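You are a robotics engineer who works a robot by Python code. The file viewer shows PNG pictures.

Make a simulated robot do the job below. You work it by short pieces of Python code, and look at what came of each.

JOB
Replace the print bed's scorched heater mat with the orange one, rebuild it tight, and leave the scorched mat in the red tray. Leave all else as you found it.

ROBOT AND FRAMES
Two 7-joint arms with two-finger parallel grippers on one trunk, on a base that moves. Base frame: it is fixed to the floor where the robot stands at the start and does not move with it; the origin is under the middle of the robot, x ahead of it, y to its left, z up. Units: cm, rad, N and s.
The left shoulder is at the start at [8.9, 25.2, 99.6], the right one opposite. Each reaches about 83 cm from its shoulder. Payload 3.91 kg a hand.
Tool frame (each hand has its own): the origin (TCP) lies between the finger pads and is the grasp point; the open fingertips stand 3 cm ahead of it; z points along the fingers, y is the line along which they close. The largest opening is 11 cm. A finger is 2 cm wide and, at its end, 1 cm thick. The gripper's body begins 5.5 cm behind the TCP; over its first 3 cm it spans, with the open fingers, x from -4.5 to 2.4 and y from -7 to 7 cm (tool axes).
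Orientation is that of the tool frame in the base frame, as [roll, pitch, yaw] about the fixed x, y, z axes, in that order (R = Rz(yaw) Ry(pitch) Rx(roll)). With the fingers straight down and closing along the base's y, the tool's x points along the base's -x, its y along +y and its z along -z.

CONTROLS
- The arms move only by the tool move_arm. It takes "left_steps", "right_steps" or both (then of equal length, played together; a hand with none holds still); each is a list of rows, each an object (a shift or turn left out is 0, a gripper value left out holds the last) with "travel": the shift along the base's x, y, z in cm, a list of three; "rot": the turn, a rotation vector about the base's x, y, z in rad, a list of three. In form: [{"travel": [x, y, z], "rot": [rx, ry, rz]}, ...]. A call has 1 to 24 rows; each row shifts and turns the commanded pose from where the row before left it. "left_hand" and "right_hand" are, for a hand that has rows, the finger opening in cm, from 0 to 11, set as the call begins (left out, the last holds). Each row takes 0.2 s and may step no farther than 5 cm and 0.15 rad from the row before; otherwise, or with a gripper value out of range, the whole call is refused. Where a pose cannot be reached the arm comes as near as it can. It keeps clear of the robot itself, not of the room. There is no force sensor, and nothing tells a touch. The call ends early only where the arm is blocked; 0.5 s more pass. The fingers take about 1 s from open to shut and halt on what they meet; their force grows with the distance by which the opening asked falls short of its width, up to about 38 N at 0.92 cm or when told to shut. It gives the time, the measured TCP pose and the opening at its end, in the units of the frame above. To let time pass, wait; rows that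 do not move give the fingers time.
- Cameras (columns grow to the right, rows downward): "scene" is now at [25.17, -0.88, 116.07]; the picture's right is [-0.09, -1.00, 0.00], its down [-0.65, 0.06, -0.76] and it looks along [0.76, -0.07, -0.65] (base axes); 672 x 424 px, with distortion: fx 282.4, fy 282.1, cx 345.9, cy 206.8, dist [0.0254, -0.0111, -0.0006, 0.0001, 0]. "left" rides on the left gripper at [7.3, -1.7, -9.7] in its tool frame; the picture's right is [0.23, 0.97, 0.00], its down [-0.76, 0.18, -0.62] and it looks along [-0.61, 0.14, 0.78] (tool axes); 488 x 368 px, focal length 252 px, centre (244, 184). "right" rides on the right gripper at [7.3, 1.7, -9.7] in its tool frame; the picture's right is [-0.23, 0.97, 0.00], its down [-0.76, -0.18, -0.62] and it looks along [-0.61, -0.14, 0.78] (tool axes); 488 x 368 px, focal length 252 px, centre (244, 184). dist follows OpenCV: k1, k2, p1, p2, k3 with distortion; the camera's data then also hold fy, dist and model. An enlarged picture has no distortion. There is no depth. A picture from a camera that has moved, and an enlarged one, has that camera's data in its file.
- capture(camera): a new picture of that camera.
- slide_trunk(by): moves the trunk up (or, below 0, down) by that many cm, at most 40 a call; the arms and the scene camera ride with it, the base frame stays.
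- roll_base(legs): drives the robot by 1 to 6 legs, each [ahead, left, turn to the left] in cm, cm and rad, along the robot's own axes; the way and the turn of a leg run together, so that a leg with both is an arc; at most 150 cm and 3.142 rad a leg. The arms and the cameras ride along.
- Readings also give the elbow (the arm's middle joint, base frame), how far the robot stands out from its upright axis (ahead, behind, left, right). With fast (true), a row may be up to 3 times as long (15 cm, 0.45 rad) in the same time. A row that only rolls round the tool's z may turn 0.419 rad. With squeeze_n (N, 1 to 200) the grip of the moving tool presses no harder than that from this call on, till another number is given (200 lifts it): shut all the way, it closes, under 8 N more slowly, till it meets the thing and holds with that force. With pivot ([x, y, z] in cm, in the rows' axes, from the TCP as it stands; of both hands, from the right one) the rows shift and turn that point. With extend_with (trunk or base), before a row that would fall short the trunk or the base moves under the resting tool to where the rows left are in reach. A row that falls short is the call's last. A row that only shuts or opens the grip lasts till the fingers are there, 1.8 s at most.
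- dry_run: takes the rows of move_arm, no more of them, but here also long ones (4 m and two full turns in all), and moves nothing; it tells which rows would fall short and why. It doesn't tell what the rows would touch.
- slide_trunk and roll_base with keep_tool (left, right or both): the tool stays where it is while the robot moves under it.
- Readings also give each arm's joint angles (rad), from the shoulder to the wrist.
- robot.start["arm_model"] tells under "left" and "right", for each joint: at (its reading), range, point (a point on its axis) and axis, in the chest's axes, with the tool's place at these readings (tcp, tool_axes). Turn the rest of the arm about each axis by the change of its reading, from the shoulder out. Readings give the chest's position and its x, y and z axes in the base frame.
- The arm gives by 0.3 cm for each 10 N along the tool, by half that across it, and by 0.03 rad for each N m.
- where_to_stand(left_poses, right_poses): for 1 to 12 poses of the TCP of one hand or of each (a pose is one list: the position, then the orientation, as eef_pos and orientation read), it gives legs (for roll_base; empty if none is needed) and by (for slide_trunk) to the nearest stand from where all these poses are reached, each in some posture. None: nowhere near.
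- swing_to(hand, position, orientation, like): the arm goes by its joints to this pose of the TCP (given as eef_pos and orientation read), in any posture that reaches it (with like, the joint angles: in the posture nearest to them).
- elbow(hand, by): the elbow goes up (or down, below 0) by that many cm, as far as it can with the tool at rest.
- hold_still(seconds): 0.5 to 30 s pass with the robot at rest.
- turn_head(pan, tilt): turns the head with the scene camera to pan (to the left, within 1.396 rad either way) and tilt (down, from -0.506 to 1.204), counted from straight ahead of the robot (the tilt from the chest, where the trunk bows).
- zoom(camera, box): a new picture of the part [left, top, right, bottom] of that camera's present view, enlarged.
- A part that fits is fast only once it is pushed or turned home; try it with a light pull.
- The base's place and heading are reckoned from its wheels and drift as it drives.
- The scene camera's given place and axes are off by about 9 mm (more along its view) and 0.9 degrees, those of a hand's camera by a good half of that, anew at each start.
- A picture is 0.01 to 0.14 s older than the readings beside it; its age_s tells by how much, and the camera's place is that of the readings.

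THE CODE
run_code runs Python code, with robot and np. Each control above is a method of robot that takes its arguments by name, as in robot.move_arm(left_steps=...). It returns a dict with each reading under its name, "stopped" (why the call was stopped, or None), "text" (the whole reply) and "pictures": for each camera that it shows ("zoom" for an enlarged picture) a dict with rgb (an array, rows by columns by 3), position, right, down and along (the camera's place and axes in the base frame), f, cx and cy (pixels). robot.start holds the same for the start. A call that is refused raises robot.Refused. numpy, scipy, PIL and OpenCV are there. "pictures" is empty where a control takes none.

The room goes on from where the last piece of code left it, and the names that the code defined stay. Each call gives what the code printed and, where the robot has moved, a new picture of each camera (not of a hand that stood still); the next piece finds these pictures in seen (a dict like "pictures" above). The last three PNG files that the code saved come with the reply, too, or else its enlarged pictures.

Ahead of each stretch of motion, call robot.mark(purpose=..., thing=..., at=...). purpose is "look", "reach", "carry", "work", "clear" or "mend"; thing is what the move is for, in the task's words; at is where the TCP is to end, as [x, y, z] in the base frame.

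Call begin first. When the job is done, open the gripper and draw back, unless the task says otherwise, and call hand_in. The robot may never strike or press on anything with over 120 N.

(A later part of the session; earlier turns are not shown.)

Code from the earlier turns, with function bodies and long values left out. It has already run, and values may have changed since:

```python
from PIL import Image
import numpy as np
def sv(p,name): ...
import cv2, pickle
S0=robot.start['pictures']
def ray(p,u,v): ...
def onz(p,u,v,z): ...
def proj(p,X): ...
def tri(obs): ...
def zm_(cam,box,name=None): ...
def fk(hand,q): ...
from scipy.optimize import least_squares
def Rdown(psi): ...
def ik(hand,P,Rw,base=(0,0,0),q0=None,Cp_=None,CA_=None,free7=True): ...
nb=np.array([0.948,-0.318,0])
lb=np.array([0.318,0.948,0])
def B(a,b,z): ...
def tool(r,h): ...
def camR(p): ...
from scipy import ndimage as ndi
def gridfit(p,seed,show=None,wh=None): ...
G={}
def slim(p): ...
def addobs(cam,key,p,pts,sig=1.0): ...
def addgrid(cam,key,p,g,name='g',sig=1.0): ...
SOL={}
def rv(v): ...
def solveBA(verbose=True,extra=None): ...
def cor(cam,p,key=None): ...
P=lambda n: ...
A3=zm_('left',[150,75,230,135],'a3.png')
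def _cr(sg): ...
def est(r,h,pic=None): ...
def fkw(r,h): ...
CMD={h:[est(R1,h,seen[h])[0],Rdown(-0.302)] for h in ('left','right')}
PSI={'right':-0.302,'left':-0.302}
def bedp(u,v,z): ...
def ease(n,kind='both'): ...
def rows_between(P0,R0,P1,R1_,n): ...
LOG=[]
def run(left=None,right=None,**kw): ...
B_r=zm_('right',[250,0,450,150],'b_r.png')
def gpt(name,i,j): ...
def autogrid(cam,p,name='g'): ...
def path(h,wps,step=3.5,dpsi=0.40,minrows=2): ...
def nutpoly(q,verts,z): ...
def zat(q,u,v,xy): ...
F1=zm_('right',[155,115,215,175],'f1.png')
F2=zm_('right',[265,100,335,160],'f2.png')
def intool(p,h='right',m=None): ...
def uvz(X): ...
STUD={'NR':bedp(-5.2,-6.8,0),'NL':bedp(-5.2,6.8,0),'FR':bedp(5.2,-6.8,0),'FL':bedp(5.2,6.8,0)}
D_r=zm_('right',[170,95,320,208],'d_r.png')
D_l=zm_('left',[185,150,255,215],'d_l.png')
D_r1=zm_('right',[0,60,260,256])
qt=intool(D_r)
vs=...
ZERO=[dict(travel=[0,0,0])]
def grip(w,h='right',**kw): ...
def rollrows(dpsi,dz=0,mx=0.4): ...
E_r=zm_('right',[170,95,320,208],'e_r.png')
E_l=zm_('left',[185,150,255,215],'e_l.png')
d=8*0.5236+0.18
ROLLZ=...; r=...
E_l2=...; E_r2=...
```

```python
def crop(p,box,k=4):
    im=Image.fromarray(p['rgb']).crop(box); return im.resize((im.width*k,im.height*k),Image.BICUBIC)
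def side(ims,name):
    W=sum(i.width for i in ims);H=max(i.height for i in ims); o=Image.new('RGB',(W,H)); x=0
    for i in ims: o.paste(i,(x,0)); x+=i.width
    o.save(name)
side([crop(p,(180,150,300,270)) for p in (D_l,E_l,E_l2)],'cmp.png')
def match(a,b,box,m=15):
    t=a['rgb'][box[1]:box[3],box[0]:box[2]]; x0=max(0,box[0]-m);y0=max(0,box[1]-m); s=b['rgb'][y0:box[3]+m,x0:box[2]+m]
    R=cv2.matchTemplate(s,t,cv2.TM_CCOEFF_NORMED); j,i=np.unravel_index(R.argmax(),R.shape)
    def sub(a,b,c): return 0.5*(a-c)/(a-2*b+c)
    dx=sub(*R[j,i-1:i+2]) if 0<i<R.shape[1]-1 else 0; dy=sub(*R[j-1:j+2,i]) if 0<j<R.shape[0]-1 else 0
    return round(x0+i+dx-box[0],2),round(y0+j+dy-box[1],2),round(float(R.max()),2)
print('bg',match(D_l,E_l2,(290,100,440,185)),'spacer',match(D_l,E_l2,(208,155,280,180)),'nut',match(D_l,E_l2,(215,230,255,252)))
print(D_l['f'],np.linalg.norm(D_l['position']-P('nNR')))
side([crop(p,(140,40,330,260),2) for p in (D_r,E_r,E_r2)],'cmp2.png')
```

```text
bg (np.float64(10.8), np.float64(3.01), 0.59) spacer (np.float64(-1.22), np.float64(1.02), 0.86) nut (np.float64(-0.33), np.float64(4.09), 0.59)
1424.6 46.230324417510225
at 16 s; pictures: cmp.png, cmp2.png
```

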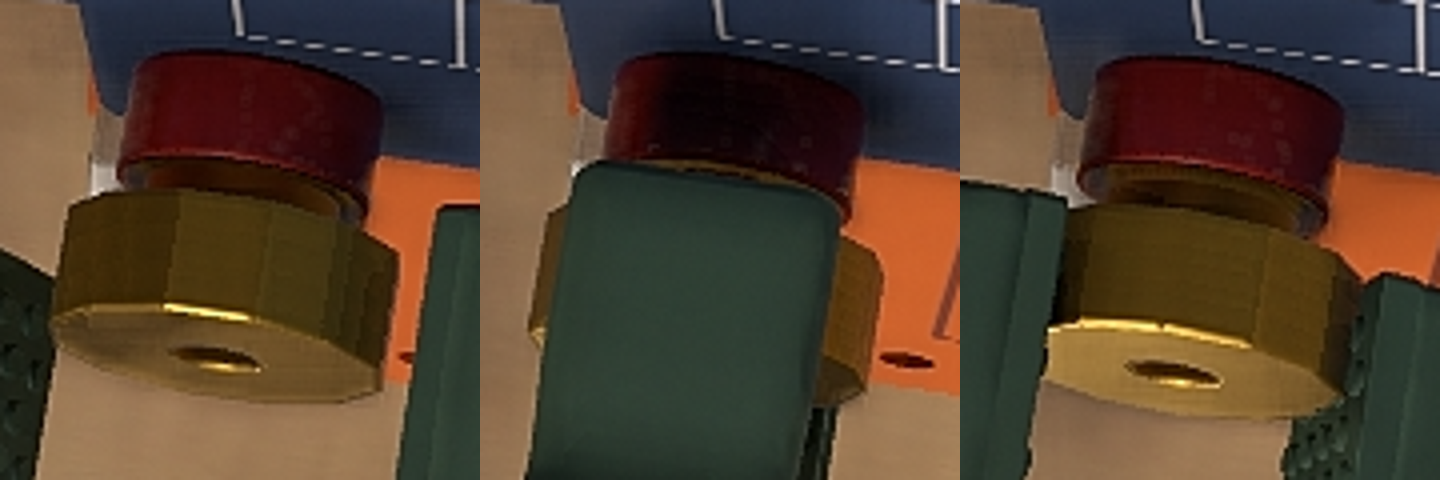

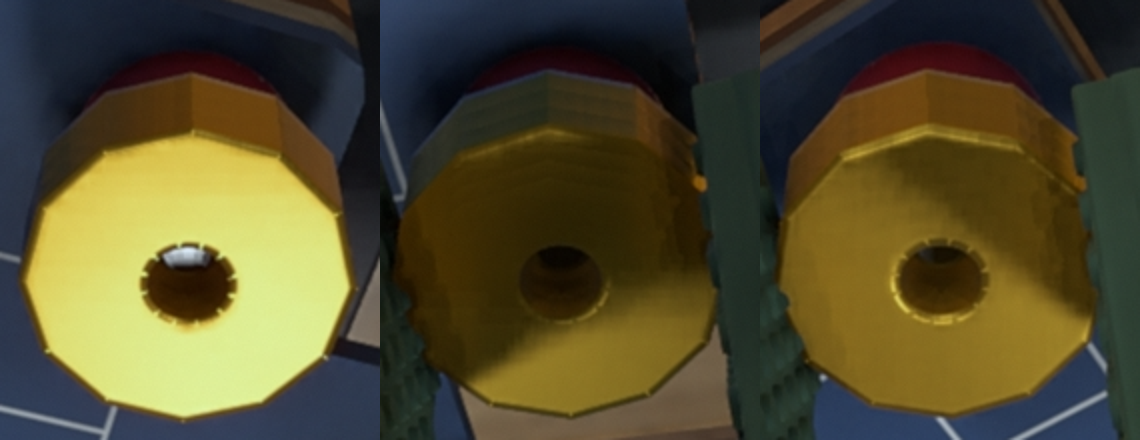

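```python
import time
def toolcam(p,P_,R_,h='right'):
    q=intool(p,h); o=dict(p); o['position']=P_+R_@q['position']
    for k in ('right','down','along'): o[k]=R_@q[k]
    return o
import io,contextlib
def pnp(p,name='g',h='right',P0=None,R0=None,quiet=True):
    P0=CMD[h][0] if P0 is None else P0; R0=CMD[h][1] if R0 is None else R0
    q=toolcam(p,P0,R0,h); ks=[(i,j) for i in range(7) for j in range(7)]
    X=np.array([gpt(name,*k) for k in ks]); dep=(X-q['position'])@q['along']
    uv=proj(q,X); seed={k:u for k,u,d in zip(ks,uv,dep) if d>3}
    with contextlib.redirect_stdout(io.StringIO()): g=gridfit(p,seed)
    X=np.array([gpt(name,*k) for k in g]); uv=np.array(list(g.values()))
    def f(x): return np.r_[(proj(toolcam(p,P0+x[:3],rv(x[3:])@R0,h),X)-uv).ravel()/0.5,x[3:5]/0.01]
    s=least_squares(f,np.zeros(6))
    print('pnp n',len(g),'rms %.2f'%(0.5*np.sqrt(np.mean(s.fun**2))),'tool-cmd',s.x[:3].round(3),s.x[3:].round(4),'tool',(P0+s.x[:3]).round(3))
    return P0+s.x[:3],rv(s.x[3:])@R0
def cap(c='right'): return robot.capture(camera=c)['pictures'][c]
pnp(D_r1,P0=LOG[2][1]['right'][0],R0=LOG[2][1]['right'][1])
pnp(zm_('right',[110,140,330,250]))
STK=11*np.pi/6
def back(dz,dpsi=-STK,w=3.7): return run(right=ZERO+rollrows(dpsi,dz,0.415),right_hand=w)
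def fwd(dz,dpsi=STK): return run(right=ZERO+rollrows(dpsi,dz,0.415),right_hand=0)
r=back(-0.2)
pa=zm_('right',[0,60,300,256]); pnp(pa)
H_r=zm_('right',[170,95,320,208],'h_r.png')
```

```text
pnp n 28 rms 0.05 tool-cmd [0.063 0.001 0.058] [-0.0005  0.0053 -0.0011] tool [ 61.322 -10.076  87.858]
pnp n 10 rms 0.15 tool-cmd [-0.009  0.002 -0.17 ] [0.0079 0.002  0.004 ] tool [ 61.249 -10.075  87.93 ]
right t 19.4 cmd [ 61.26 -10.08  87.9 ] psi -4.823 err [-0.06 -0.05  0.12] [-0.0022 -0.0014  0.0002] w 3.7 q [ 2.69  0.39 -1.88  1.94 -1.18  1.32  2.81]
pnp n 22 rms 0.02 tool-cmd [-0.025 -0.057  0.049] [-0.001   0.0002 -0.002 ] tool [ 61.234 -10.134  87.949]
at 19 s; pictures: scene, right, h_r.png
```

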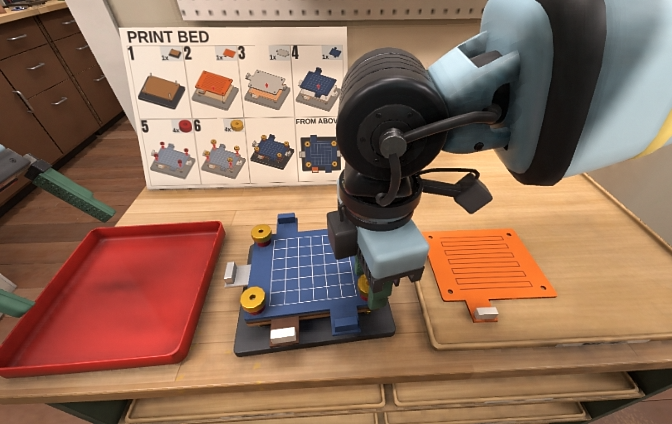

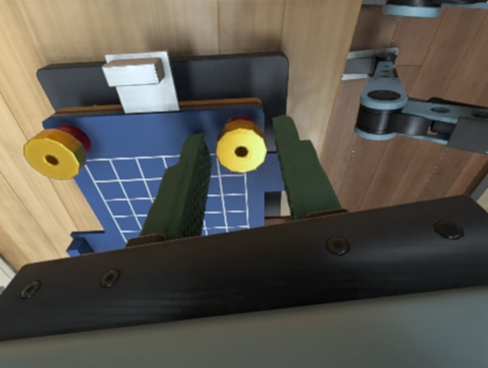

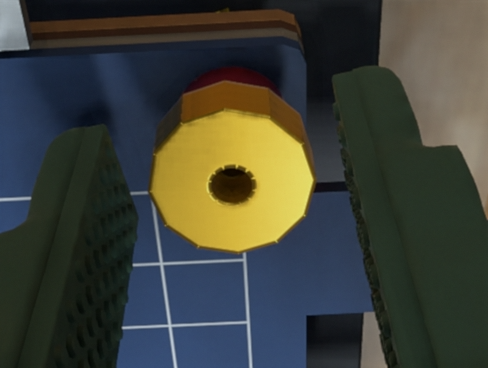

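```python
t0=time.time()
r=fwd(0.3)
pnp(zm_('right',[110,140,330,250]))
I_r=zm_('right',[170,95,320,208])
I_l=zm_('left',[185,150,255,215])
side([crop(p,(180,150,300,270)) for p in (D_l,E_l2,I_l)],'cmp.png')
side([crop(p,(140,40,330,260),2) for p in (D_r,E_r2,I_r)],'cmp2.png')
print(time.time()-t0)
```

```text
right t 23.2 cmd [ 61.26 -10.08  88.2 ] psi 0.937 err [ 0.    0.02 -0.01] [ 0.0028 -0.0013  0.0048] w 2.67 q [ 2.29  0.42 -1.45  1.94 -1.44  1.69 -2.86]
pnp n 10 rms 0.15 tool-cmd [-0.065 -0.069 -0.142] [ 0.0068 -0.0008  0.0081] tool [ 61.194 -10.146  88.058]
7.217004299163818
at 23 s; pictures: scene, right, cmp.png, cmp2.png
```

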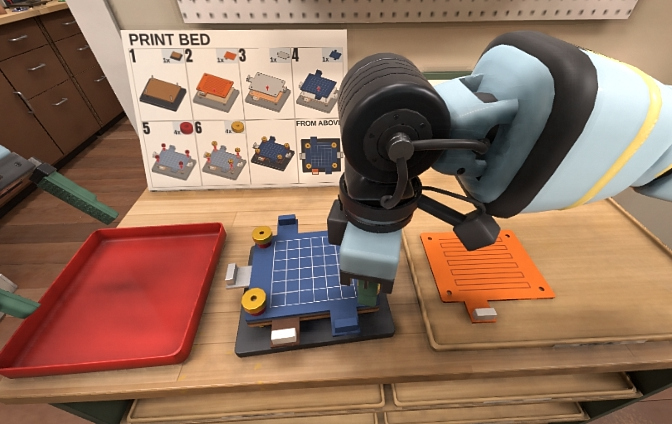

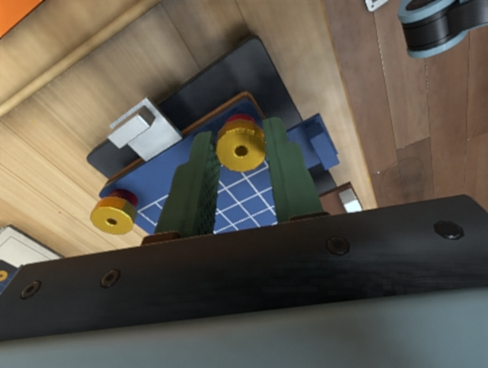

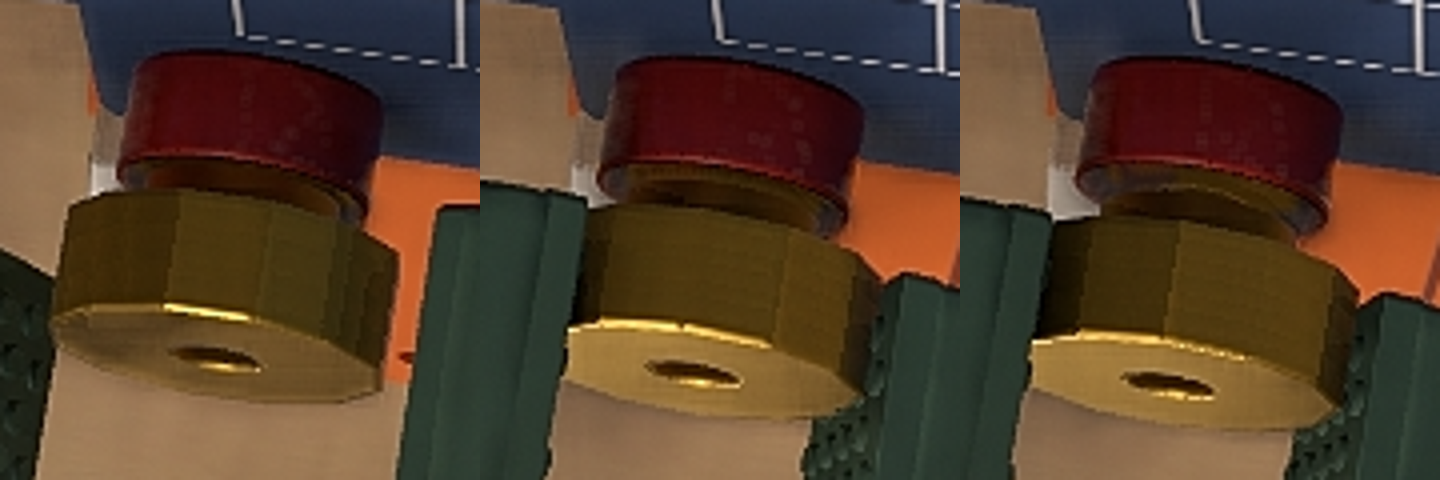

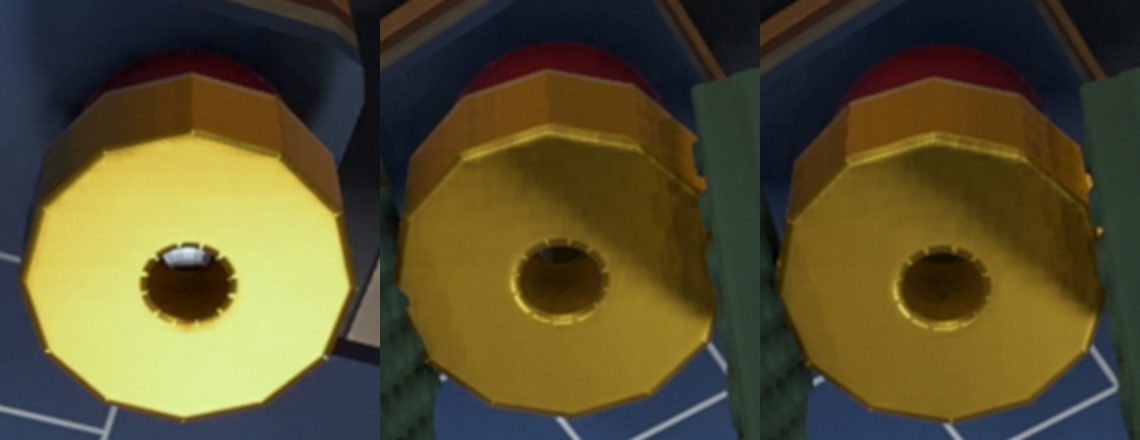

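```python
TURN=5.417+STK
LS=[I_l]
for k in range(3):
    r=back(-0.21); r=fwd(0.3); TURN+=STK
    Pt,Rt=pnp(zm_('right',[110,140,330,250])); LS.append(zm_('left',[185,150,255,215]))
    print('turns',TURN/2/np.pi)
    if Pt[2]-CMD['right'][0][2]>-0.06: print('free?'); break
side([crop(p,(180,150,300,290),3) for p in LS],'cmp.png')
I_r=zm_('right',[170,95,320,208],'i_r.png')
```

```text
right t 26.9 cmd [ 61.26 -10.08  87.99] psi -4.823 err [-0.17 -0.16  0.06] [-0.0004 -0.0036 -0.0008] w 3.73 q [ 2.66  0.4  -1.86  1.94 -1.21  1.33  2.82]
right t 30.6 cmd [ 61.26 -10.08  88.29] psi 0.937 err [-0.09 -0.07 -0.16] [-0.0015  0.0031  0.0028] w 2.65 q [ 2.27  0.42 -1.44  1.93 -1.44  1.7  -2.86]
pnp n 10 rms 0.13 tool-cmd [-0.084 -0.097 -0.196] [0.0044 0.0022 0.0015] tool [ 61.175 -10.174  88.094]
turns 2.6954756600621304
right t 34.3 cmd [ 61.26 -10.08  88.08] psi -4.823 err [-0.08  0.16  0.16] [-0.0008  0.0017 -0.0028] w 3.66 q [ 2.67  0.39 -1.87  1.93 -1.19  1.33  2.81]
right t 37.9 cmd [ 61.26 -10.08  88.38] psi 0.937 err [-0.03  0.15  0.03] [0.0065 0.0021 0.0018] w 2.47 q [ 2.28  0.42 -1.43  1.93 -1.43  1.7  -2.86]
pnp n 11 rms 0.14 tool-cmd [-0.015  0.011 -0.031] [ 0.0079 -0.      0.0013] tool [ 61.244 -10.066  88.349]
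turns 3.612142326728797
free?
at 38 s; pictures: scene, right, cmp.png, i_r.png
```

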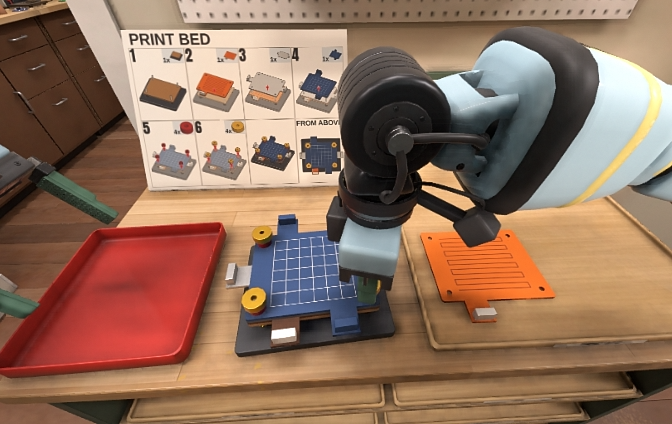

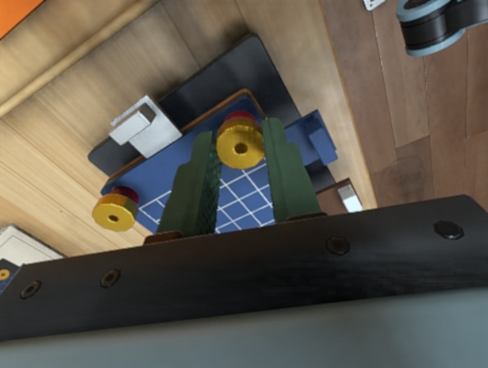

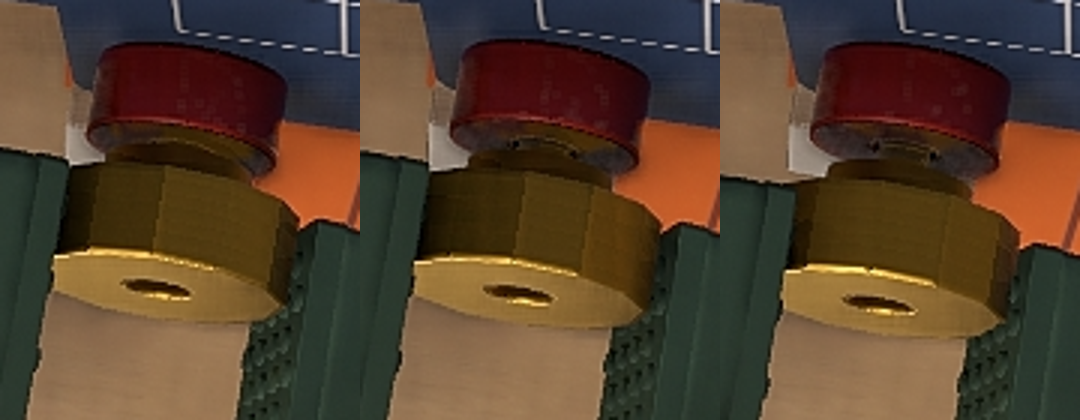

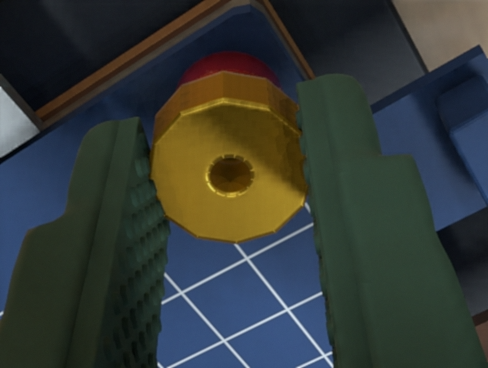

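```python
def gap(p):
    a=p['rgb'].astype(float); hsv=cv2.cvtColor(p['rgb'],cv2.COLOR_RGB2HSV).astype(float)
    red=((hsv[...,0]<6)|(hsv[...,0]>160))&(hsv[...,1]>130)
    yel=(hsv[...,0]>=9)&(hsv[...,0]<36)&(hsv[...,1]>140)
    cols=range(205,256); ry=[];ny=[];by=[]
    for c in cols:
        rr=np.where(red[20:130,c])[0]
        if len(rr)<3: continue
        y0=rr[0]+20; yy=np.where(yel[y0+3:280,c])[0]
        if len(yy)<10: continue
        ry.append(y0); ny.append(yy[0]+y0+3); by.append(yy[-1]+y0+3)
    return np.round([np.mean(ry),np.mean(ny),np.mean(by),np.mean(ny)-np.mean(ry)],1)
for p in (D_r,E_r2,H_r,I_r): print(gap(p))
g0=gap(I_r)[3]
LS=LS[-1:]
for k in range(3):
    r=back(-0.21); r=fwd(0.3); TURN+=STK
    I_r=zm_('right',[170,95,320,208]); LS.append(zm_('left',[185,150,255,215])); g=gap(I_r)
    Pt,Rt=pnp(zm_('right',[110,140,330,250]))
    print('turns',TURN/2/np.pi,g)
    if g[3]-g0>5.5: print('free?'); break
    g0=g[3]
side([crop(p,(180,150,300,290),3) for p in LS],'cmp.png'); sv(I_r,'i_r.png')
```

```text
[ 67.3  80.6 246.7  13.3]
[ 62.7  78.2 244.9  15.5]
[ 68.5  83.6 249.8  15.1]
[ 53.2  73.7 239.7  20.6]
right t 41.8 cmd [ 61.26 -10.08  88.17] psi -4.823 err [-0.07 -0.06  0.27] [ 0.0015 -0.0048  0.0002] w 3.67 q [ 2.67  0.39 -1.86  1.94 -1.2   1.34  2.82]
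right t 45.5 cmd [ 61.26 -10.08  88.47] psi 0.937 err [ 0.   -0.01  0.04] [0.0045 0.0011 0.0018] w 2.67 q [ 2.28  0.42 -1.43  1.93 -1.43  1.7  -2.86]
pnp n 12 rms 0.14 tool-cmd [-0.024 -0.061  0.028] [0.0074 0.0015 0.0005] tool [ 61.235 -10.138  88.498]
turns 4.528808993395463 [ 53.3  78.5 243.4  25.2]
right t 49.2 cmd [ 61.26 -10.08  88.26] psi -4.823 err [ 0.04 -0.02  0.23] [-0.0003 -0.0026 -0.0018] w 3.66 q [ 2.67  0.4  -1.85  1.93 -1.19  1.35  2.81]
right t 52.9 cmd [ 61.26 -10.08  88.56] psi 0.937 err [ 0.09 -0.09  0.43] [ 0.0009 -0.0039 -0.0002] w 2.69 q [ 2.29  0.42 -1.42  1.93 -1.42  1.71 -2.86]
pnp n 13 rms 0.15 tool-cmd [ 0.011 -0.097  0.382] [ 0.0041 -0.0046  0.0002] tool [ 61.27  -10.174  88.942]
turns 5.44547566006213 [ 43.6  73.  239.2  29.4]
right t 56.6 cmd [ 61.26 -10.08  88.35] psi -4.823 err [-0.09  0.18  0.51] [-0.0004 -0.0036 -0.0028] w 3.64 q [ 2.67  0.4  -1.85  1.93 -1.19  1.34  2.82]
right t 60.3 cmd [ 61.26 -10.08  88.65] psi 0.937 err [0.01 0.11 0.5 ] [-0.0001 -0.0019  0.0028] w 2.52 q [ 2.29  0.42 -1.42  1.92 -1.42  1.72 -2.86]
pnp n 13 rms 0.14 tool-cmd [ 0.067 -0.016  0.38 ] [ 0.0028 -0.0038 -0.0001] tool [ 61.325 -10.093  89.03 ]
turns 6.362142326728796 [ 37.4  67.8 233.5  30.5]
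at 60 s; pictures: scene, right, cmp.png, i_r.png
```

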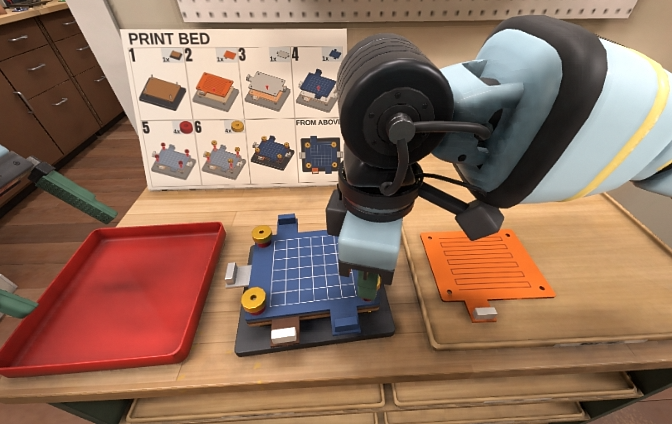

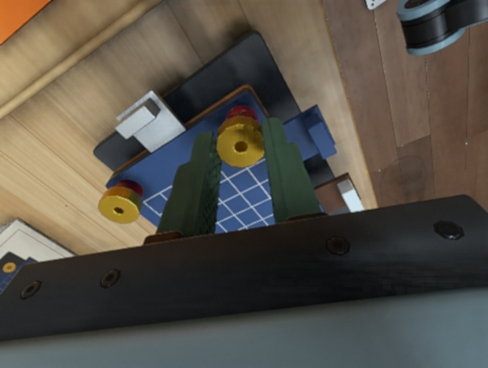

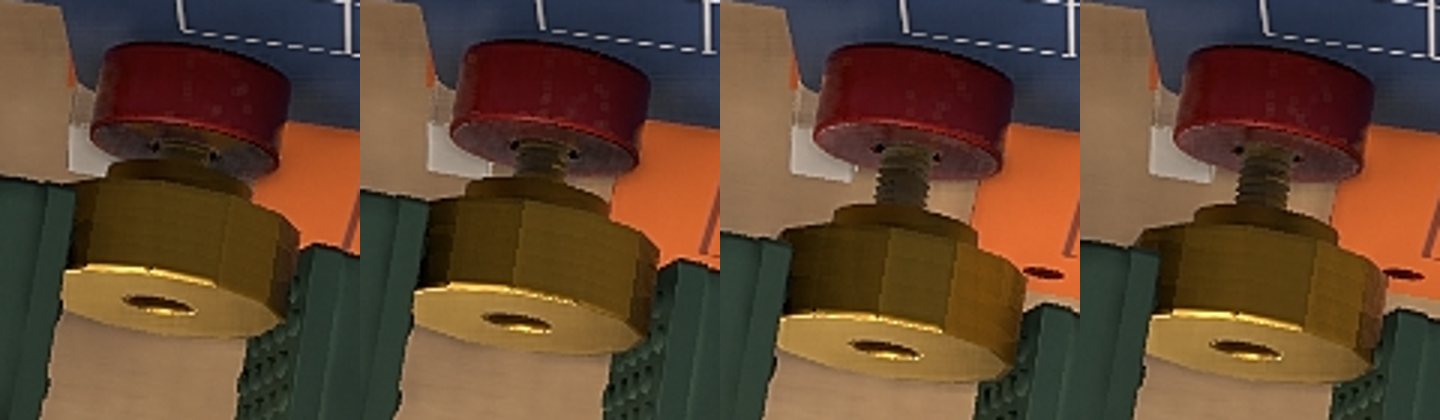

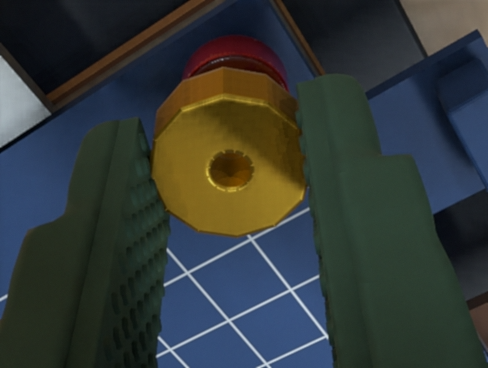

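```python
print(r['text'])
robot.mark(purpose='carry',thing='near right thumb nut',at=[61.26,-10.08,90.0])
r=run(right=[dict(travel=[0,0,0.2]),dict(travel=[0,0,0.25])])
I_r=zm_('right',[170,95,320,208]); LS.append(zm_('left',[185,150,255,215])); print(gap(I_r))
Pt,Rt=pnp(zm_('right',[110,140,330,250]))
side([crop(p,(180,150,300,310),3) for p in LS[-2:]],'cmp.png'); sv(I_r,'i_r.png')
```

```text
clock: 60.3
left_eef_pos: [74.47, 20.44, 93.52]
left_orientation: [3.142, 0.619, 1.15]
left_width: 10.99
left_joint angles: [1.941, 1.11, -0.956, 1.838, 2.068, -1.597, -0.887]
left_elbow: [61.2, 52.4, 97.05]
right_eef_pos: [61.27, -9.97, 89.15]
right_orientation: [-3.14, 0.001, -2.202]
right_width: 2.52
right_joint angles: [2.292, 0.417, -1.417, 1.923, -1.424, 1.717, -2.861]
right_elbow: [48.24, -37.61, 103.16]
right joints allow a turn about the tool's z of: [6.109, -0.175]
trunk travel left (down, up): [-25.5, 26.0]
robot x, y, heading: [20.58, 8.74, -0.3]
stands out: [55.7, 32.1, 61.6, 42.2]
chest position: [27.36, 6.7, 100.83]
chest axes: [[0.7735, -0.2407, -0.5864], [0.2972, 0.9548, -0.0001], [0.5599, -0.1742, 0.8101]]
head pan, tilt: [-0.093, 0.735]
right t 61.1 cmd [ 61.26 -10.08  89.1 ] psi 0.937 err [ 0.05 -0.05  0.36] [-0.0005 -0.0041 -0.0022] w 2.52 q [ 2.3   0.42 -1.41  1.92 -1.42  1.72 -2.85]
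[ 30.4  66.9 233.5  36.5]
pnp n 12 rms 0.12 tool-cmd [ 0.102 -0.039  0.324] [ 0.0003 -0.0022 -0.0023] tool [ 61.36  -10.116  89.424]
at 61 s; pictures: scene, right, cmp.png, i_r.png
```

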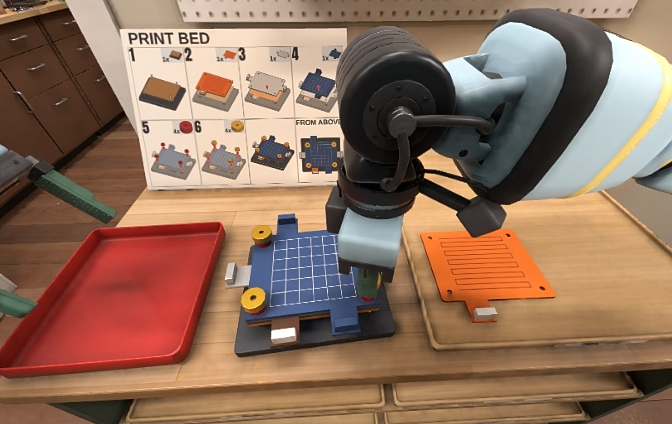

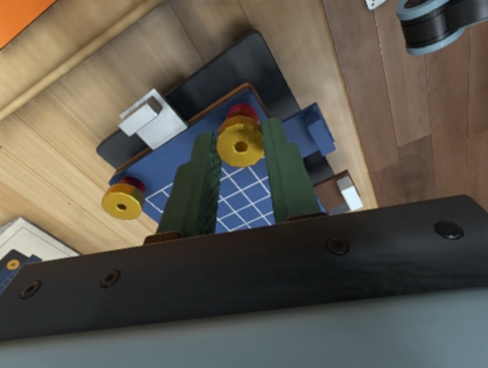

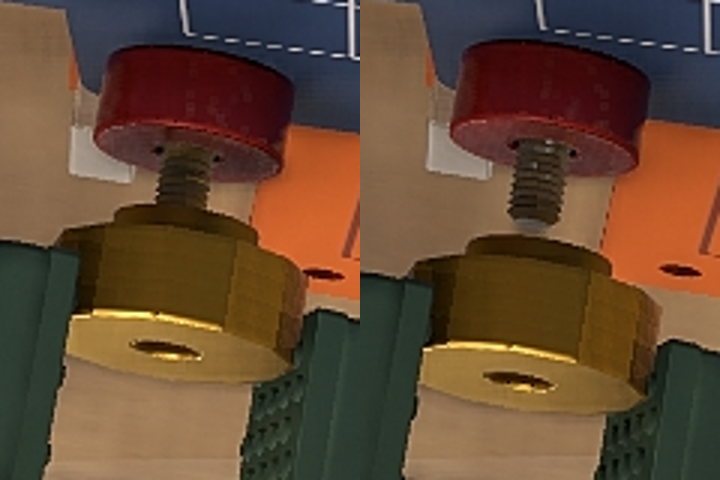

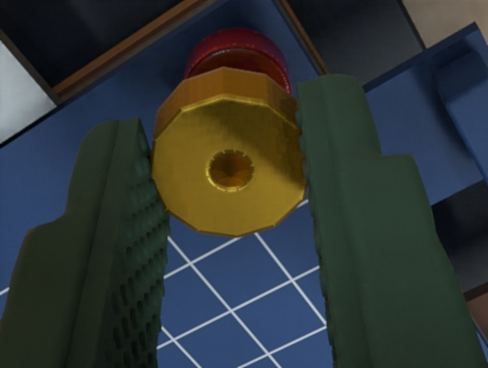

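```python
def path(h,wps,step=3.5,dpsi=0.3,minrows=2,rad=2.5,slow_end=0):
    pts=[np.r_[CMD[h][0],PSI[h]]]+[np.array(w,float) for w in wps]
    out=[pts[0]]
    for i in range(1,len(pts)-1):
        a,b,c=pts[i-1],pts[i],pts[i+1]
        la=np.linalg.norm((b-a)[:3])+1e-9; lc=np.linalg.norm((c-b)[:3])+1e-9
        p0=b+(a-b)*min(0.45,rad/la); p2=b+(c-b)*min(0.45,rad/lc)
        for t in np.linspace(0,1,9): out.append((1-t)**2*p0+2*t*(1-t)*b+t*t*p2)
    out.append(pts[-1]); pts=np.array(out)
    # densify, then cost with slow-down near both ends
    dens=[pts[0]]
    for a,b in zip(pts[:-1],pts[1:]):
        k=max(1,int(max(np.linalg.norm((b-a)[:3])/0.1,abs(b[3]-a[3])/0.02)))
        dens+= [a+(b-a)*(j+1)/k for j in range(k)]
    pts=np.array(dens); d=np.diff(pts,axis=0); L=np.linalg.norm(d[:,:3],axis=1); cl=np.cumsum(L)-L/2; e=np.minimum(cl,L.sum()-cl)
    v=np.minimum(step,np.sqrt(0.25+2.0*e))
    ca=np.cumsum(np.abs(d[:,3]))-np.abs(d[:,3])/2; ea=np.minimum(ca,np.abs(d[:,3]).sum()-ca); va=np.minimum(dpsi,np.sqrt(0.01+0.25*ea))
    cost=np.maximum(L/v,np.abs(d[:,3])/va)+1e-9; cum=np.r_[0,np.cumsum(cost)]
    n=max(minrows,int(np.ceil(cum[-1])))
    s=np.linspace(0,cum[-1],n+1); q=np.stack([np.interp(s,cum,pts[:,i]) for i in range(4)],1); dq=np.diff(q,axis=0)
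    return [dict(travel=x[:3].tolist(),rot=[0,0,float(x[3])]) for x in dq]
def go(wps,h='right',w=None,pre=0,step=4.5,dpsi=0.3,rad=2.5,**kw):
    rows=ZERO*pre+path(h,wps,step=step,dpsi=dpsi,rad=rad)
    while len(rows)>24 and step<8:
        step*=1.1; dpsi=min(0.43,dpsi*1.1); rows=ZERO*pre+path(h,wps,step=step,dpsi=dpsi,rad=rad)
    fast=any(np.linalg.norm(x.get('travel',[0,0,0]))>4.95 or np.linalg.norm(x.get('rot',[0,0,0]))>0.149 for x in rows)
    if fast: kw['fast']=True
    if w is not None: kw[h+'_hand']=w
    while len(rows)>24:
        run(**{h:rows[:20]},**kw); rows=rows[20:]
    return run(**{h:rows},**kw)
def W(X,z,psi): return (X[0],X[1],z,psi)
qt=intool(I_r)
for z in (2.3,2.4,2.5): print(onz(qt,230.5,171,z).round(2))
nutpoly(qt,[(227,96),(270,105),(298,133),(306,170),(300,203),(270,227),(230,235),(193,229),(164,206),(153,172),(160,136),(188,106)],2.4)
print('tray floor',onz(cor('scene',S0['scene']),431,349,78.6))
sc2=cor('scene',seen['scene'])
for u,v in ((431,349),(381,143),(548,137)):
    X=onz(sc2,u,v,79.0); print('tray',round(X@nb,1),round(X@lb,1))
for n in ('mNL','mNR','mFR','mFL'): print(n,round(P(n)@nb,1),round(P(n)@lb,1))
PARKN={k:B(79,b,0) for k,b in zip(('NR','FR','NL','FL'),(-17,-12,-7,-2))}
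PARKS={k:B(84,b,0) for k,b in zip(('NR','FR','NL','FL'),(-17,-12,-7,-2))}
ZT=78.62; PP=-1.9
rows=path('right',[W(STUD['NR'],92,0.8),W(PARKN['NR'],88,PP+0.1),W(PARKN['NR'],82.2,PP)],step=4.5); print(len(rows)); print(robot.dry_run(right_steps=rows)['text'])
```

```text
[0.01 0.01 2.3 ]
[-0.05  0.    2.4 ]
[-0.11 -0.01  2.5 ]
centre [-0.04 -0.  ] R 1.335 vertex angle 0.207 0.98
tray floor [ 40.54266192 -13.50676527  78.6       ]
tray 55.7 2.6
tray 106.6 -0.6
tray 105.4 -44.8
mNL 63.3 -2.6
mNR 62.7 -16.1
mFR 73.1 -16.6
mFL 73.7 -3.0
14
every row is in reach
at 61 s; pictures: scene
```

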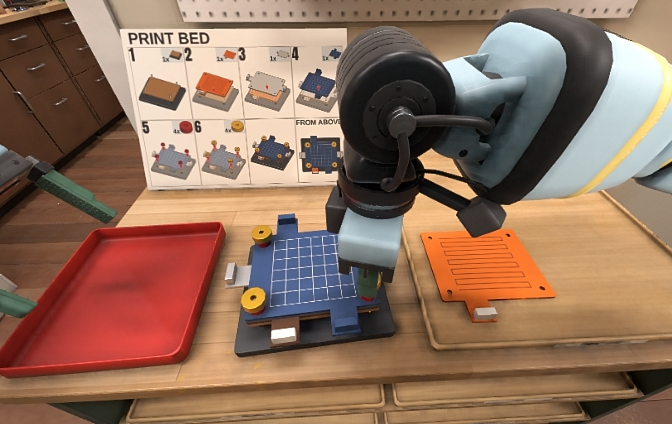

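```python
PARKN={k:B(79,b,0) for k,b in zip(('NR','FR','NL','FL'),(-17.5,-13,-8.5,-4))}
PARKS={k:B(84,b,0) for k,b in zip(('NR','FR','NL','FL'),(-17.5,-13,-8.5,-4))}
robot.mark(purpose='carry',thing='near right thumb nut',at=[*PARKN['NR'][:2].round(1).tolist(),82.5])
r=go([W(STUD['NR'],92,0.8),W(PARKN['NR'],88,PP+0.1),W(PARKN['NR'],82.3,PP)])
J_r=zm_('right',[170,95,320,208],'j_r.png')
c=proj(cor('scene',cap('scene')),PARKN['NR']+[0,0,79.5])[0]; print(c)
J_s=zm_('scene',[c[0]-55,c[1]-35,c[0]+55,c[1]+35],'j_s.png')
```

```text
right t 64.3 cmd [ 69.33 -41.71  82.3 ] psi -1.900 err [-0.05  0.19  0.17] [-0.0002 -0.0006  0.0034] w 2.52 q [ 2.24  0.81 -1.57  1.37 -1.55  1.6  -0.99]
[498.15772244 208.51999907]
at 64 s; pictures: scene, right, j_r.png, j_s.png
```

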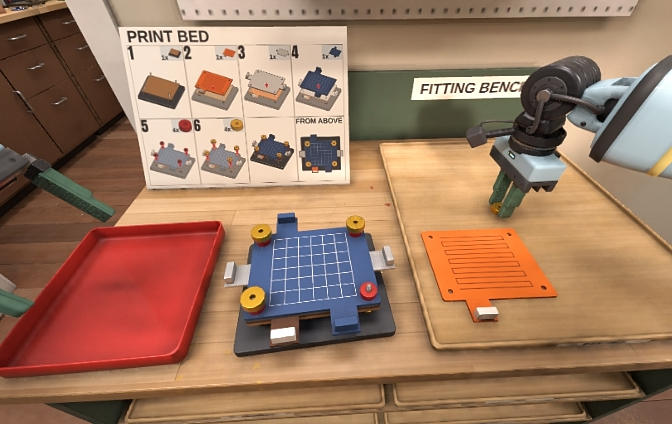

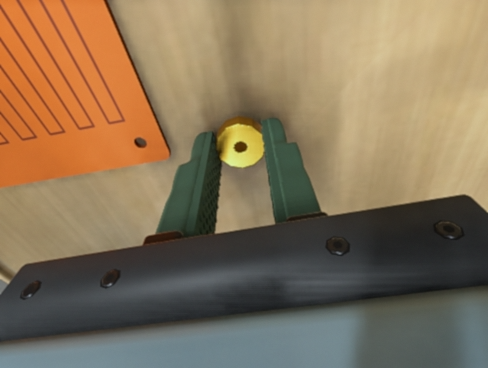

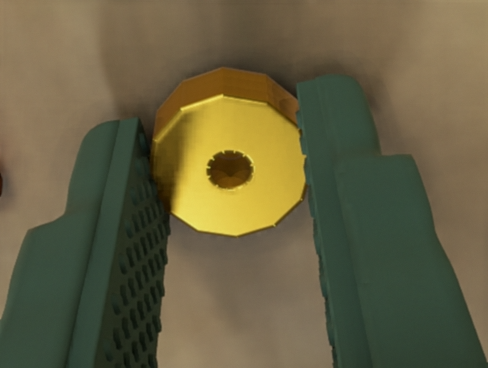

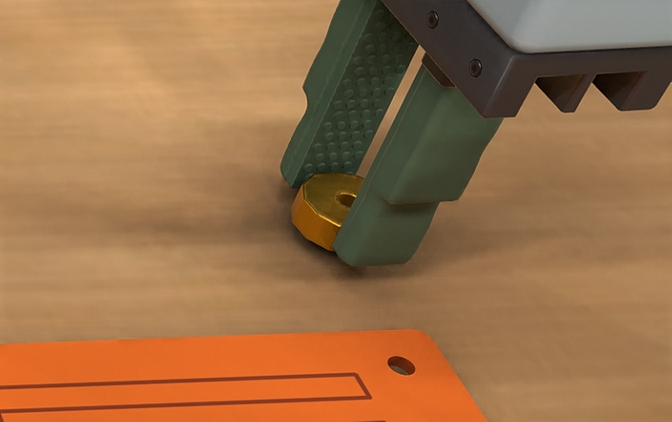

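```python
from scipy.optimize import minimize
def polyscore(q,img,c,z,R,ph,n=12):
    a=ph+np.arange(n)*2*np.pi/n; Vx=np.c_[c[0]+R*np.cos(a),c[1]+R*np.sin(a),np.full(n,z)]
    uv=proj(q,Vx); t=np.linspace(0.04,0.96,10)[None,:,None]
    A=uv[:,None];Bv=np.roll(uv,-1,0)[:,None]; pts=A*(1-t)+Bv*t; d=(Bv-A); nn=np.stack([d[...,1],-d[...,0]],-1); nn/=np.linalg.norm(nn,axis=-1,keepdims=True)
    p1=(pts+nn*1.2).reshape(-1,2);p2=(pts-nn*1.2).reshape(-1,2)
    v=np.stack([ndi.map_coordinates(img[...,k],p1[:,::-1].T,order=1,mode='nearest')-ndi.map_coordinates(img[...,k],p2[:,::-1].T,order=1,mode='nearest') for k in range(3)],1)
    return np.sqrt(np.linalg.norm(v,axis=1)+4).mean()
def fitnut(q,c,z,R=1.37,rng=0.2,draw=None):
    img=ndi.gaussian_filter(q['rgb'].astype(float),(1,1,0)); best=[]
    for dx in np.arange(-rng,rng+.01,0.05):
        for dy in np.arange(-rng,rng+.01,0.05):
            for ph in np.arange(0,0.52,0.13): best.append((polyscore(q,img,(c[0]+dx,c[1]+dy),z,R,ph),c[0]+dx,c[1]+dy,ph))
    best.sort(reverse=True); sols=[]
    for b in best[:4]:
        x0=np.r_[b[1:],R]
        s=minimize(lambda x:-polyscore(q,img,x[:2],z,x[3],x[2]),x0,method='Nelder-Mead',options=dict(initial_simplex=x0+np.vstack([np.zeros(4),np.diag([.03,.03,.08,.02])]),xatol=1e-3,fatol=1e-3)); sols.append((s.fun,s.x))
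    f,x=min(sols,key=lambda s:s[0]); x[2]%=np.pi/6
    if draw:
        im=q['rgb'].copy(); a=x[2]+np.arange(12)*np.pi/6
        for u,v in proj(q,np.c_[x[0]+x[3]*np.cos(a),x[1]+x[3]*np.sin(a),np.full(12,z)]): cv2.circle(im,(int(round(u)),int(round(v))),2,(255,0,255),-1)
        draw.append(Image.fromarray(im))
    return x,-f
def zat3(cam,X,half,name=None,pic=None):
    p=cap(cam) if pic is None else pic; c=proj(cor(cam,p),X)[0]; h,w=p['rgb'].shape[:2]; hh=half*h/w
    x0=np.clip(c[0]-half,0,w-2*half); y0=np.clip(c[1]-hh,0,h-2*hh)
    return zm_(cam,[x0,y0,x0+2*half,y0+2*hh],name)
ims=[None]; PH={}
for k in ('FR','NL','FL'):
    p=zat3('scene',P('n'+k),45); x,f=fitnut(cor('scene',p),P('n'+k),85.82,draw=ims); PH[k]=x[2]; print(k,x.round(3),round(f,2))
    c=proj(cor('scene',p),P('n'+k))[0].astype(int); ims[-1]=ims[-1].crop((c[0]-120,c[1]-120,c[0]+120,c[1]+120))
side(ims[1:],'nuts.png')
print('FL left cam',fitnut(cor('left',A3,'a'),P('nFL'),85.82)[0].round(3),'FR right cam',fitnut(cor('right',B_r,'b'),P('nFR'),85.82)[0].round(3))
print('in hand',fitnut(intool(J_r),(0,0),2.4)[0].round(3),fitnut(intool(D_r),(0,0),2.05)[0].round(3))
robot.mark(purpose='clear',thing='near right thumb nut',at=[*PARKN['NR'][:2].round(1).tolist(),87])
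r=grip(4.2)
J_r2=zm_('right',[170,95,320,208],'j_r.png'); print(fitnut(intool(J_r2),(0,0),2.4)[0].round(3))
```

```text
FR [ 71.209 -12.984   0.485   1.41 ] 9.35
NL [64.994  2.974  0.498  1.375] 9.43
FL [75.022  0.078  0.496  1.404] 8.97
FL left cam [75.057  0.095  0.503  1.362] FR right cam [ 71.251 -12.976   0.487   1.424]
in hand [-0.011 -0.025  0.145  1.355] [-0.065  0.046  0.251  1.344]
right t 64.8 cmd [ 69.33 -41.71  82.3 ] psi -1.900 err [-0.09  0.2   0.16] [-0.0005 -0.0015  0.0034] w 4.2 q [ 2.24  0.81 -1.57  1.37 -1.55  1.6  -0.99]
[ 0.034 -0.014  0.143  1.345]
at 65 s; pictures: scene, right, nuts.png, j_r.png
```

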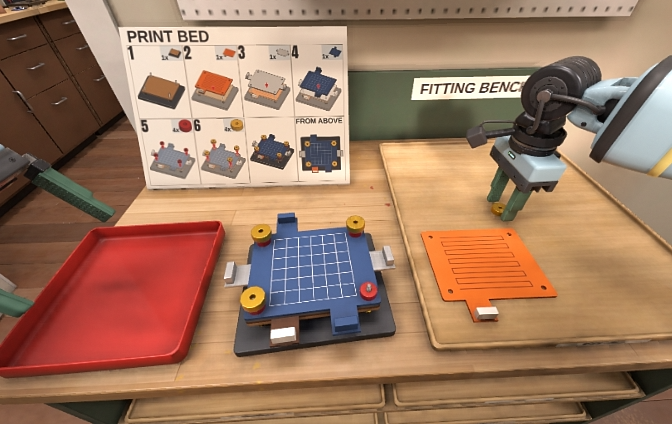

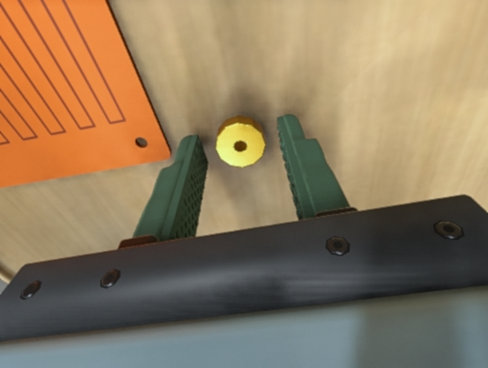

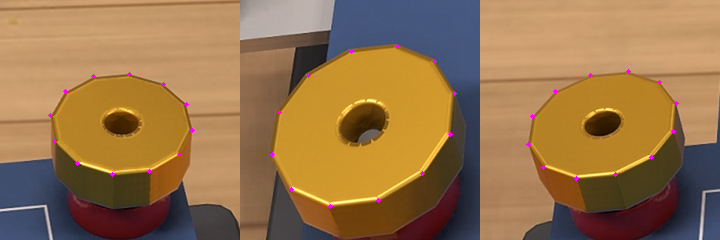

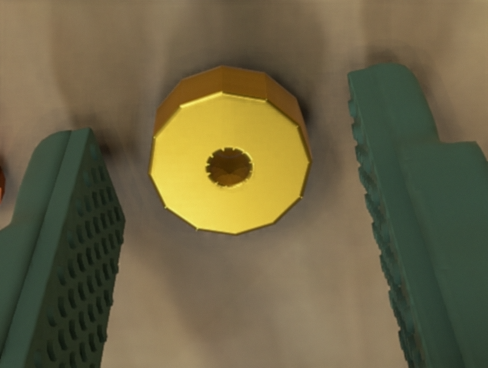

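```python
gx=SOL[('grid','g')]; YB=gx[3]; BC=np.array([gx[0],gx[1],0])
U=np.array([np.cos(YB),np.sin(YB),0]);V=np.array([-np.sin(YB),np.cos(YB),0])
STUD={'NR':bedp(-5.2,-6.8,0),'NL':bedp(-5.2,6.8,0),'FR':bedp(5.2,-6.8,0),'FL':bedp(5.2,6.8,0)}
PLACED={'nNR':dict(cmd=CMD['right'][0].copy(),read=np.array(r['right_eef_pos']),psi=PSI['right'],pic=J_r2)}
CMD['right'][0][2]+=0.25
k='FR'
robot.mark(purpose='reach',thing='far right thumb nut',at=[*STUD[k][:2].round(1).tolist(),87.8])
here=CMD['right'][0]
r=go([W(here,91,PP-0.3),W(STUD[k],92,-5.0),W(STUD[k],87.8,-5.004)],dpsi=0.35)
def nutin(z=2.0,name=None):
    p=zm_('right',[170,95,320,208],name); x,f=fitnut(intool(p),(0,0),z); print('nut in tool',x.round(3),round(f,1),'gap',gap(p)); return x,p
x,p=nutin(name='k_r.png')
try: Pt,Rt=pnp(zm_('right',[190,100,488,260],'k_g.png'))
except Exception as e: print(e)
print(r['text'].split('\n')[11:13])
```

```text
right t 68.3 cmd [ 71.22 -12.97  87.8 ] psi -5.004 err [-0.17  0.15  0.07] [ 0.0027 -0.0014  0.0034] w 4.2 q [ 2.43  0.33 -1.67  1.52 -1.35  1.55  2.74]
nut in tool [ 0.022 -0.165  0.253  1.34 ] 8.8 gap [ 68.4  81.8 245.9  13.4]
pnp n 22 rms 0.05 tool-cmd [-0.179  0.018  0.135] [ 0.004  -0.0005  0.    ] tool [ 71.042 -12.955  87.935]
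["right joints allow a turn about the tool's z of: [0.524, -5.76]", 'trunk travel left (down, up): [-25.5, 26.0]']
at 68 s; pictures: scene, right, k_r.png, k_g.png
```

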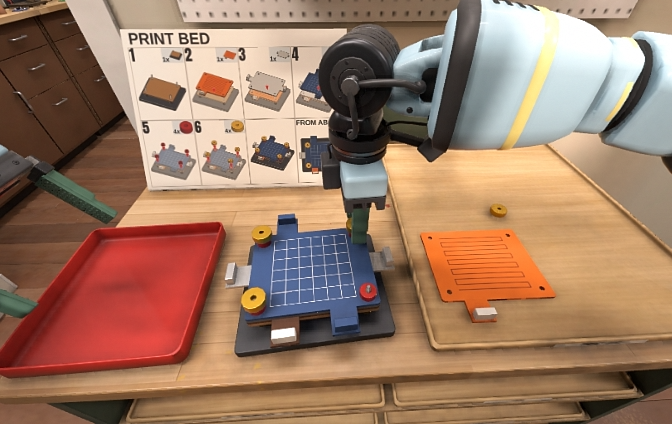

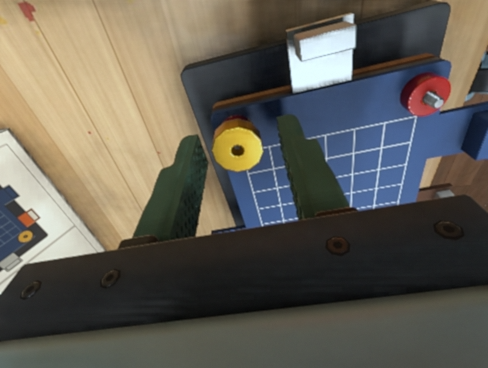

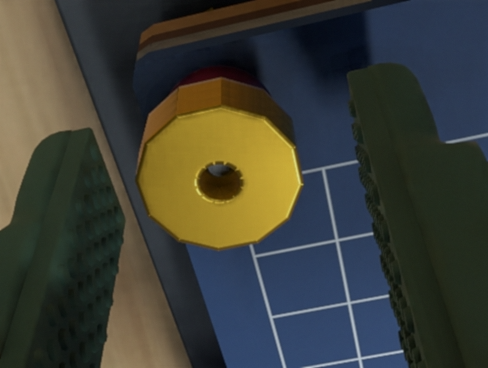

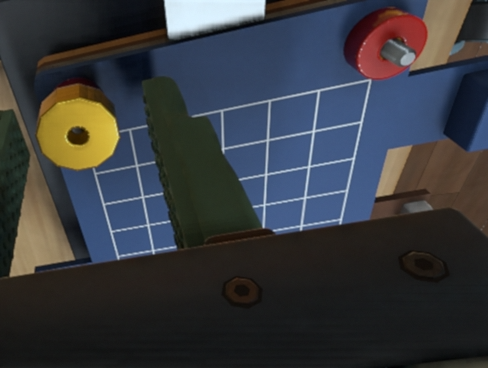

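```python
def sync(Pt): CMD['right'][0]=np.array(Pt,float).copy()
def stroke(dpsi,dz,w,first=None):
    pre=[dict(travel=list(map(float,first)))] if first is not None else []
    return run(right=pre+ZERO*2+rollrows(dpsi,dz,0.415),right_hand=w)
def leftview(k):
    return zat3('left',STUD[k]+[0,0,85.2],41,pic=LP)
LP=cap('left')
def lcrop(p,k,kk=3):
    c=proj(cor('left',p),STUD[k]+[0,0,85.2])[0].astype(int); return crop(p,(c[0]-55,c[1]-60,c[0]+55,c[1]+90),kk)
sync(Pt); corr=STUD[k]+[0,0,87.8]-Pt
robot.mark(purpose='work',thing='far right thumb nut',at=[*STUD[k][:2].round(1).tolist(),88.3])
LS=[leftview(k)]
r=stroke(0.68+5.004,0.12,0,first=corr); TURN=5.684; LS.append(leftview(k)); nutin()
for i in range(4):
    r=stroke(-STK,-0.03,3.7)
    r=stroke(STK,0.12 if i<3 else 0.35,0); TURN+=STK; LS.append(leftview(k)); x,p=nutin()
print(TURN/2/np.pi)
side([lcrop(p_,k,2) for p_ in LS],'cmp.png'); sv(p,'i_r.png')
```

```text
right t 72.2 cmd [ 71.22 -12.97  87.92] psi 0.680 err [0.04 0.04 0.02] [0.002  0.0016 0.0046] w 2.67 q [ 2.27  0.32 -1.45  1.51 -1.51  1.72 -2.93]
nut in tool [-0.064 -0.004  0.246  1.4  ] 6.0 gap [ 68.1  90.4 249.3  22.3]
right t 76.1 cmd [ 71.22 -12.97  87.89] psi -5.080 err [ 0.13  0.06 -0.11] [ 0.0007 -0.0009 -0.005 ] w 3.69 q [ 2.43  0.32 -1.67  1.51 -1.35  1.55  2.82]
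right t 80.0 cmd [ 71.22 -12.97  88.01] psi 0.680 err [-0.02  0.06 -0.07] [0.0007 0.0032 0.0066] w 2.51 q [ 2.26  0.32 -1.44  1.52 -1.51  1.72 -2.92]
nut in tool [-0.167 -0.018  0.164  1.415] 5.6 gap [ 70.5  88.9 254.6  18.3]
right t 83.9 cmd [ 71.22 -12.97  87.98] psi -5.080 err [0.08 0.   0.07] [-0.0029 -0.0049 -0.002 ] w 3.71 q [ 2.43  0.32 -1.67  1.52 -1.36  1.56  2.82]
right t 87.8 cmd [ 71.22 -12.97  88.1 ] psi 0.680 err [0.23 0.09 0.1 ] [0.0062 0.0012 0.0066] w 2.51 q [ 2.27  0.32 -1.45  1.51 -1.5   1.71 -2.93]
nut in tool [0.148 0.008 0.374 1.393] 5.6 gap [ 53.1  72.9 239.3  19.9]
right t 91.7 cmd [ 71.22 -12.97  88.07] psi -5.080 err [ 0.19 -0.01 -0.04] [ 0.002   0.0052 -0.006 ] w 3.69 q [ 2.43  0.32 -1.68  1.5  -1.35  1.56  2.81]
right t 95.6 cmd [ 71.22 -12.97  88.19] psi 0.680 err [0.07 0.08 0.02] [-0.0027  0.0043  0.0056] w 2.67 q [ 2.27  0.32 -1.44  1.51 -1.51  1.73 -2.93]
nut in tool [-0.049  0.     0.397  1.401] 5.7 gap [ 61.9  86.1 248.8  24.1]
right t 99.5 cmd [ 71.22 -12.97  88.16] psi -5.080 err [-0.02 -0.04  0.23] [-0.0006 -0.0015 -0.003 ] w 3.65 q [ 2.44  0.32 -1.67  1.52 -1.35  1.56  2.82]
right t 103.4 cmd [ 71.22 -12.97  88.51] psi 0.680 err [0.03 0.1  0.11] [0.0045 0.0049 0.0036] w 2.62 q [ 2.27  0.32 -1.43  1.5  -1.5   1.74 -2.93]
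nut in tool [0.058 0.017 0.318 1.381] 6.0 gap [ 48.4  70.8 242.6  22.4]
4.571303363200999
at 103 s; pictures: scene, right, cmp.png, i_r.png
```

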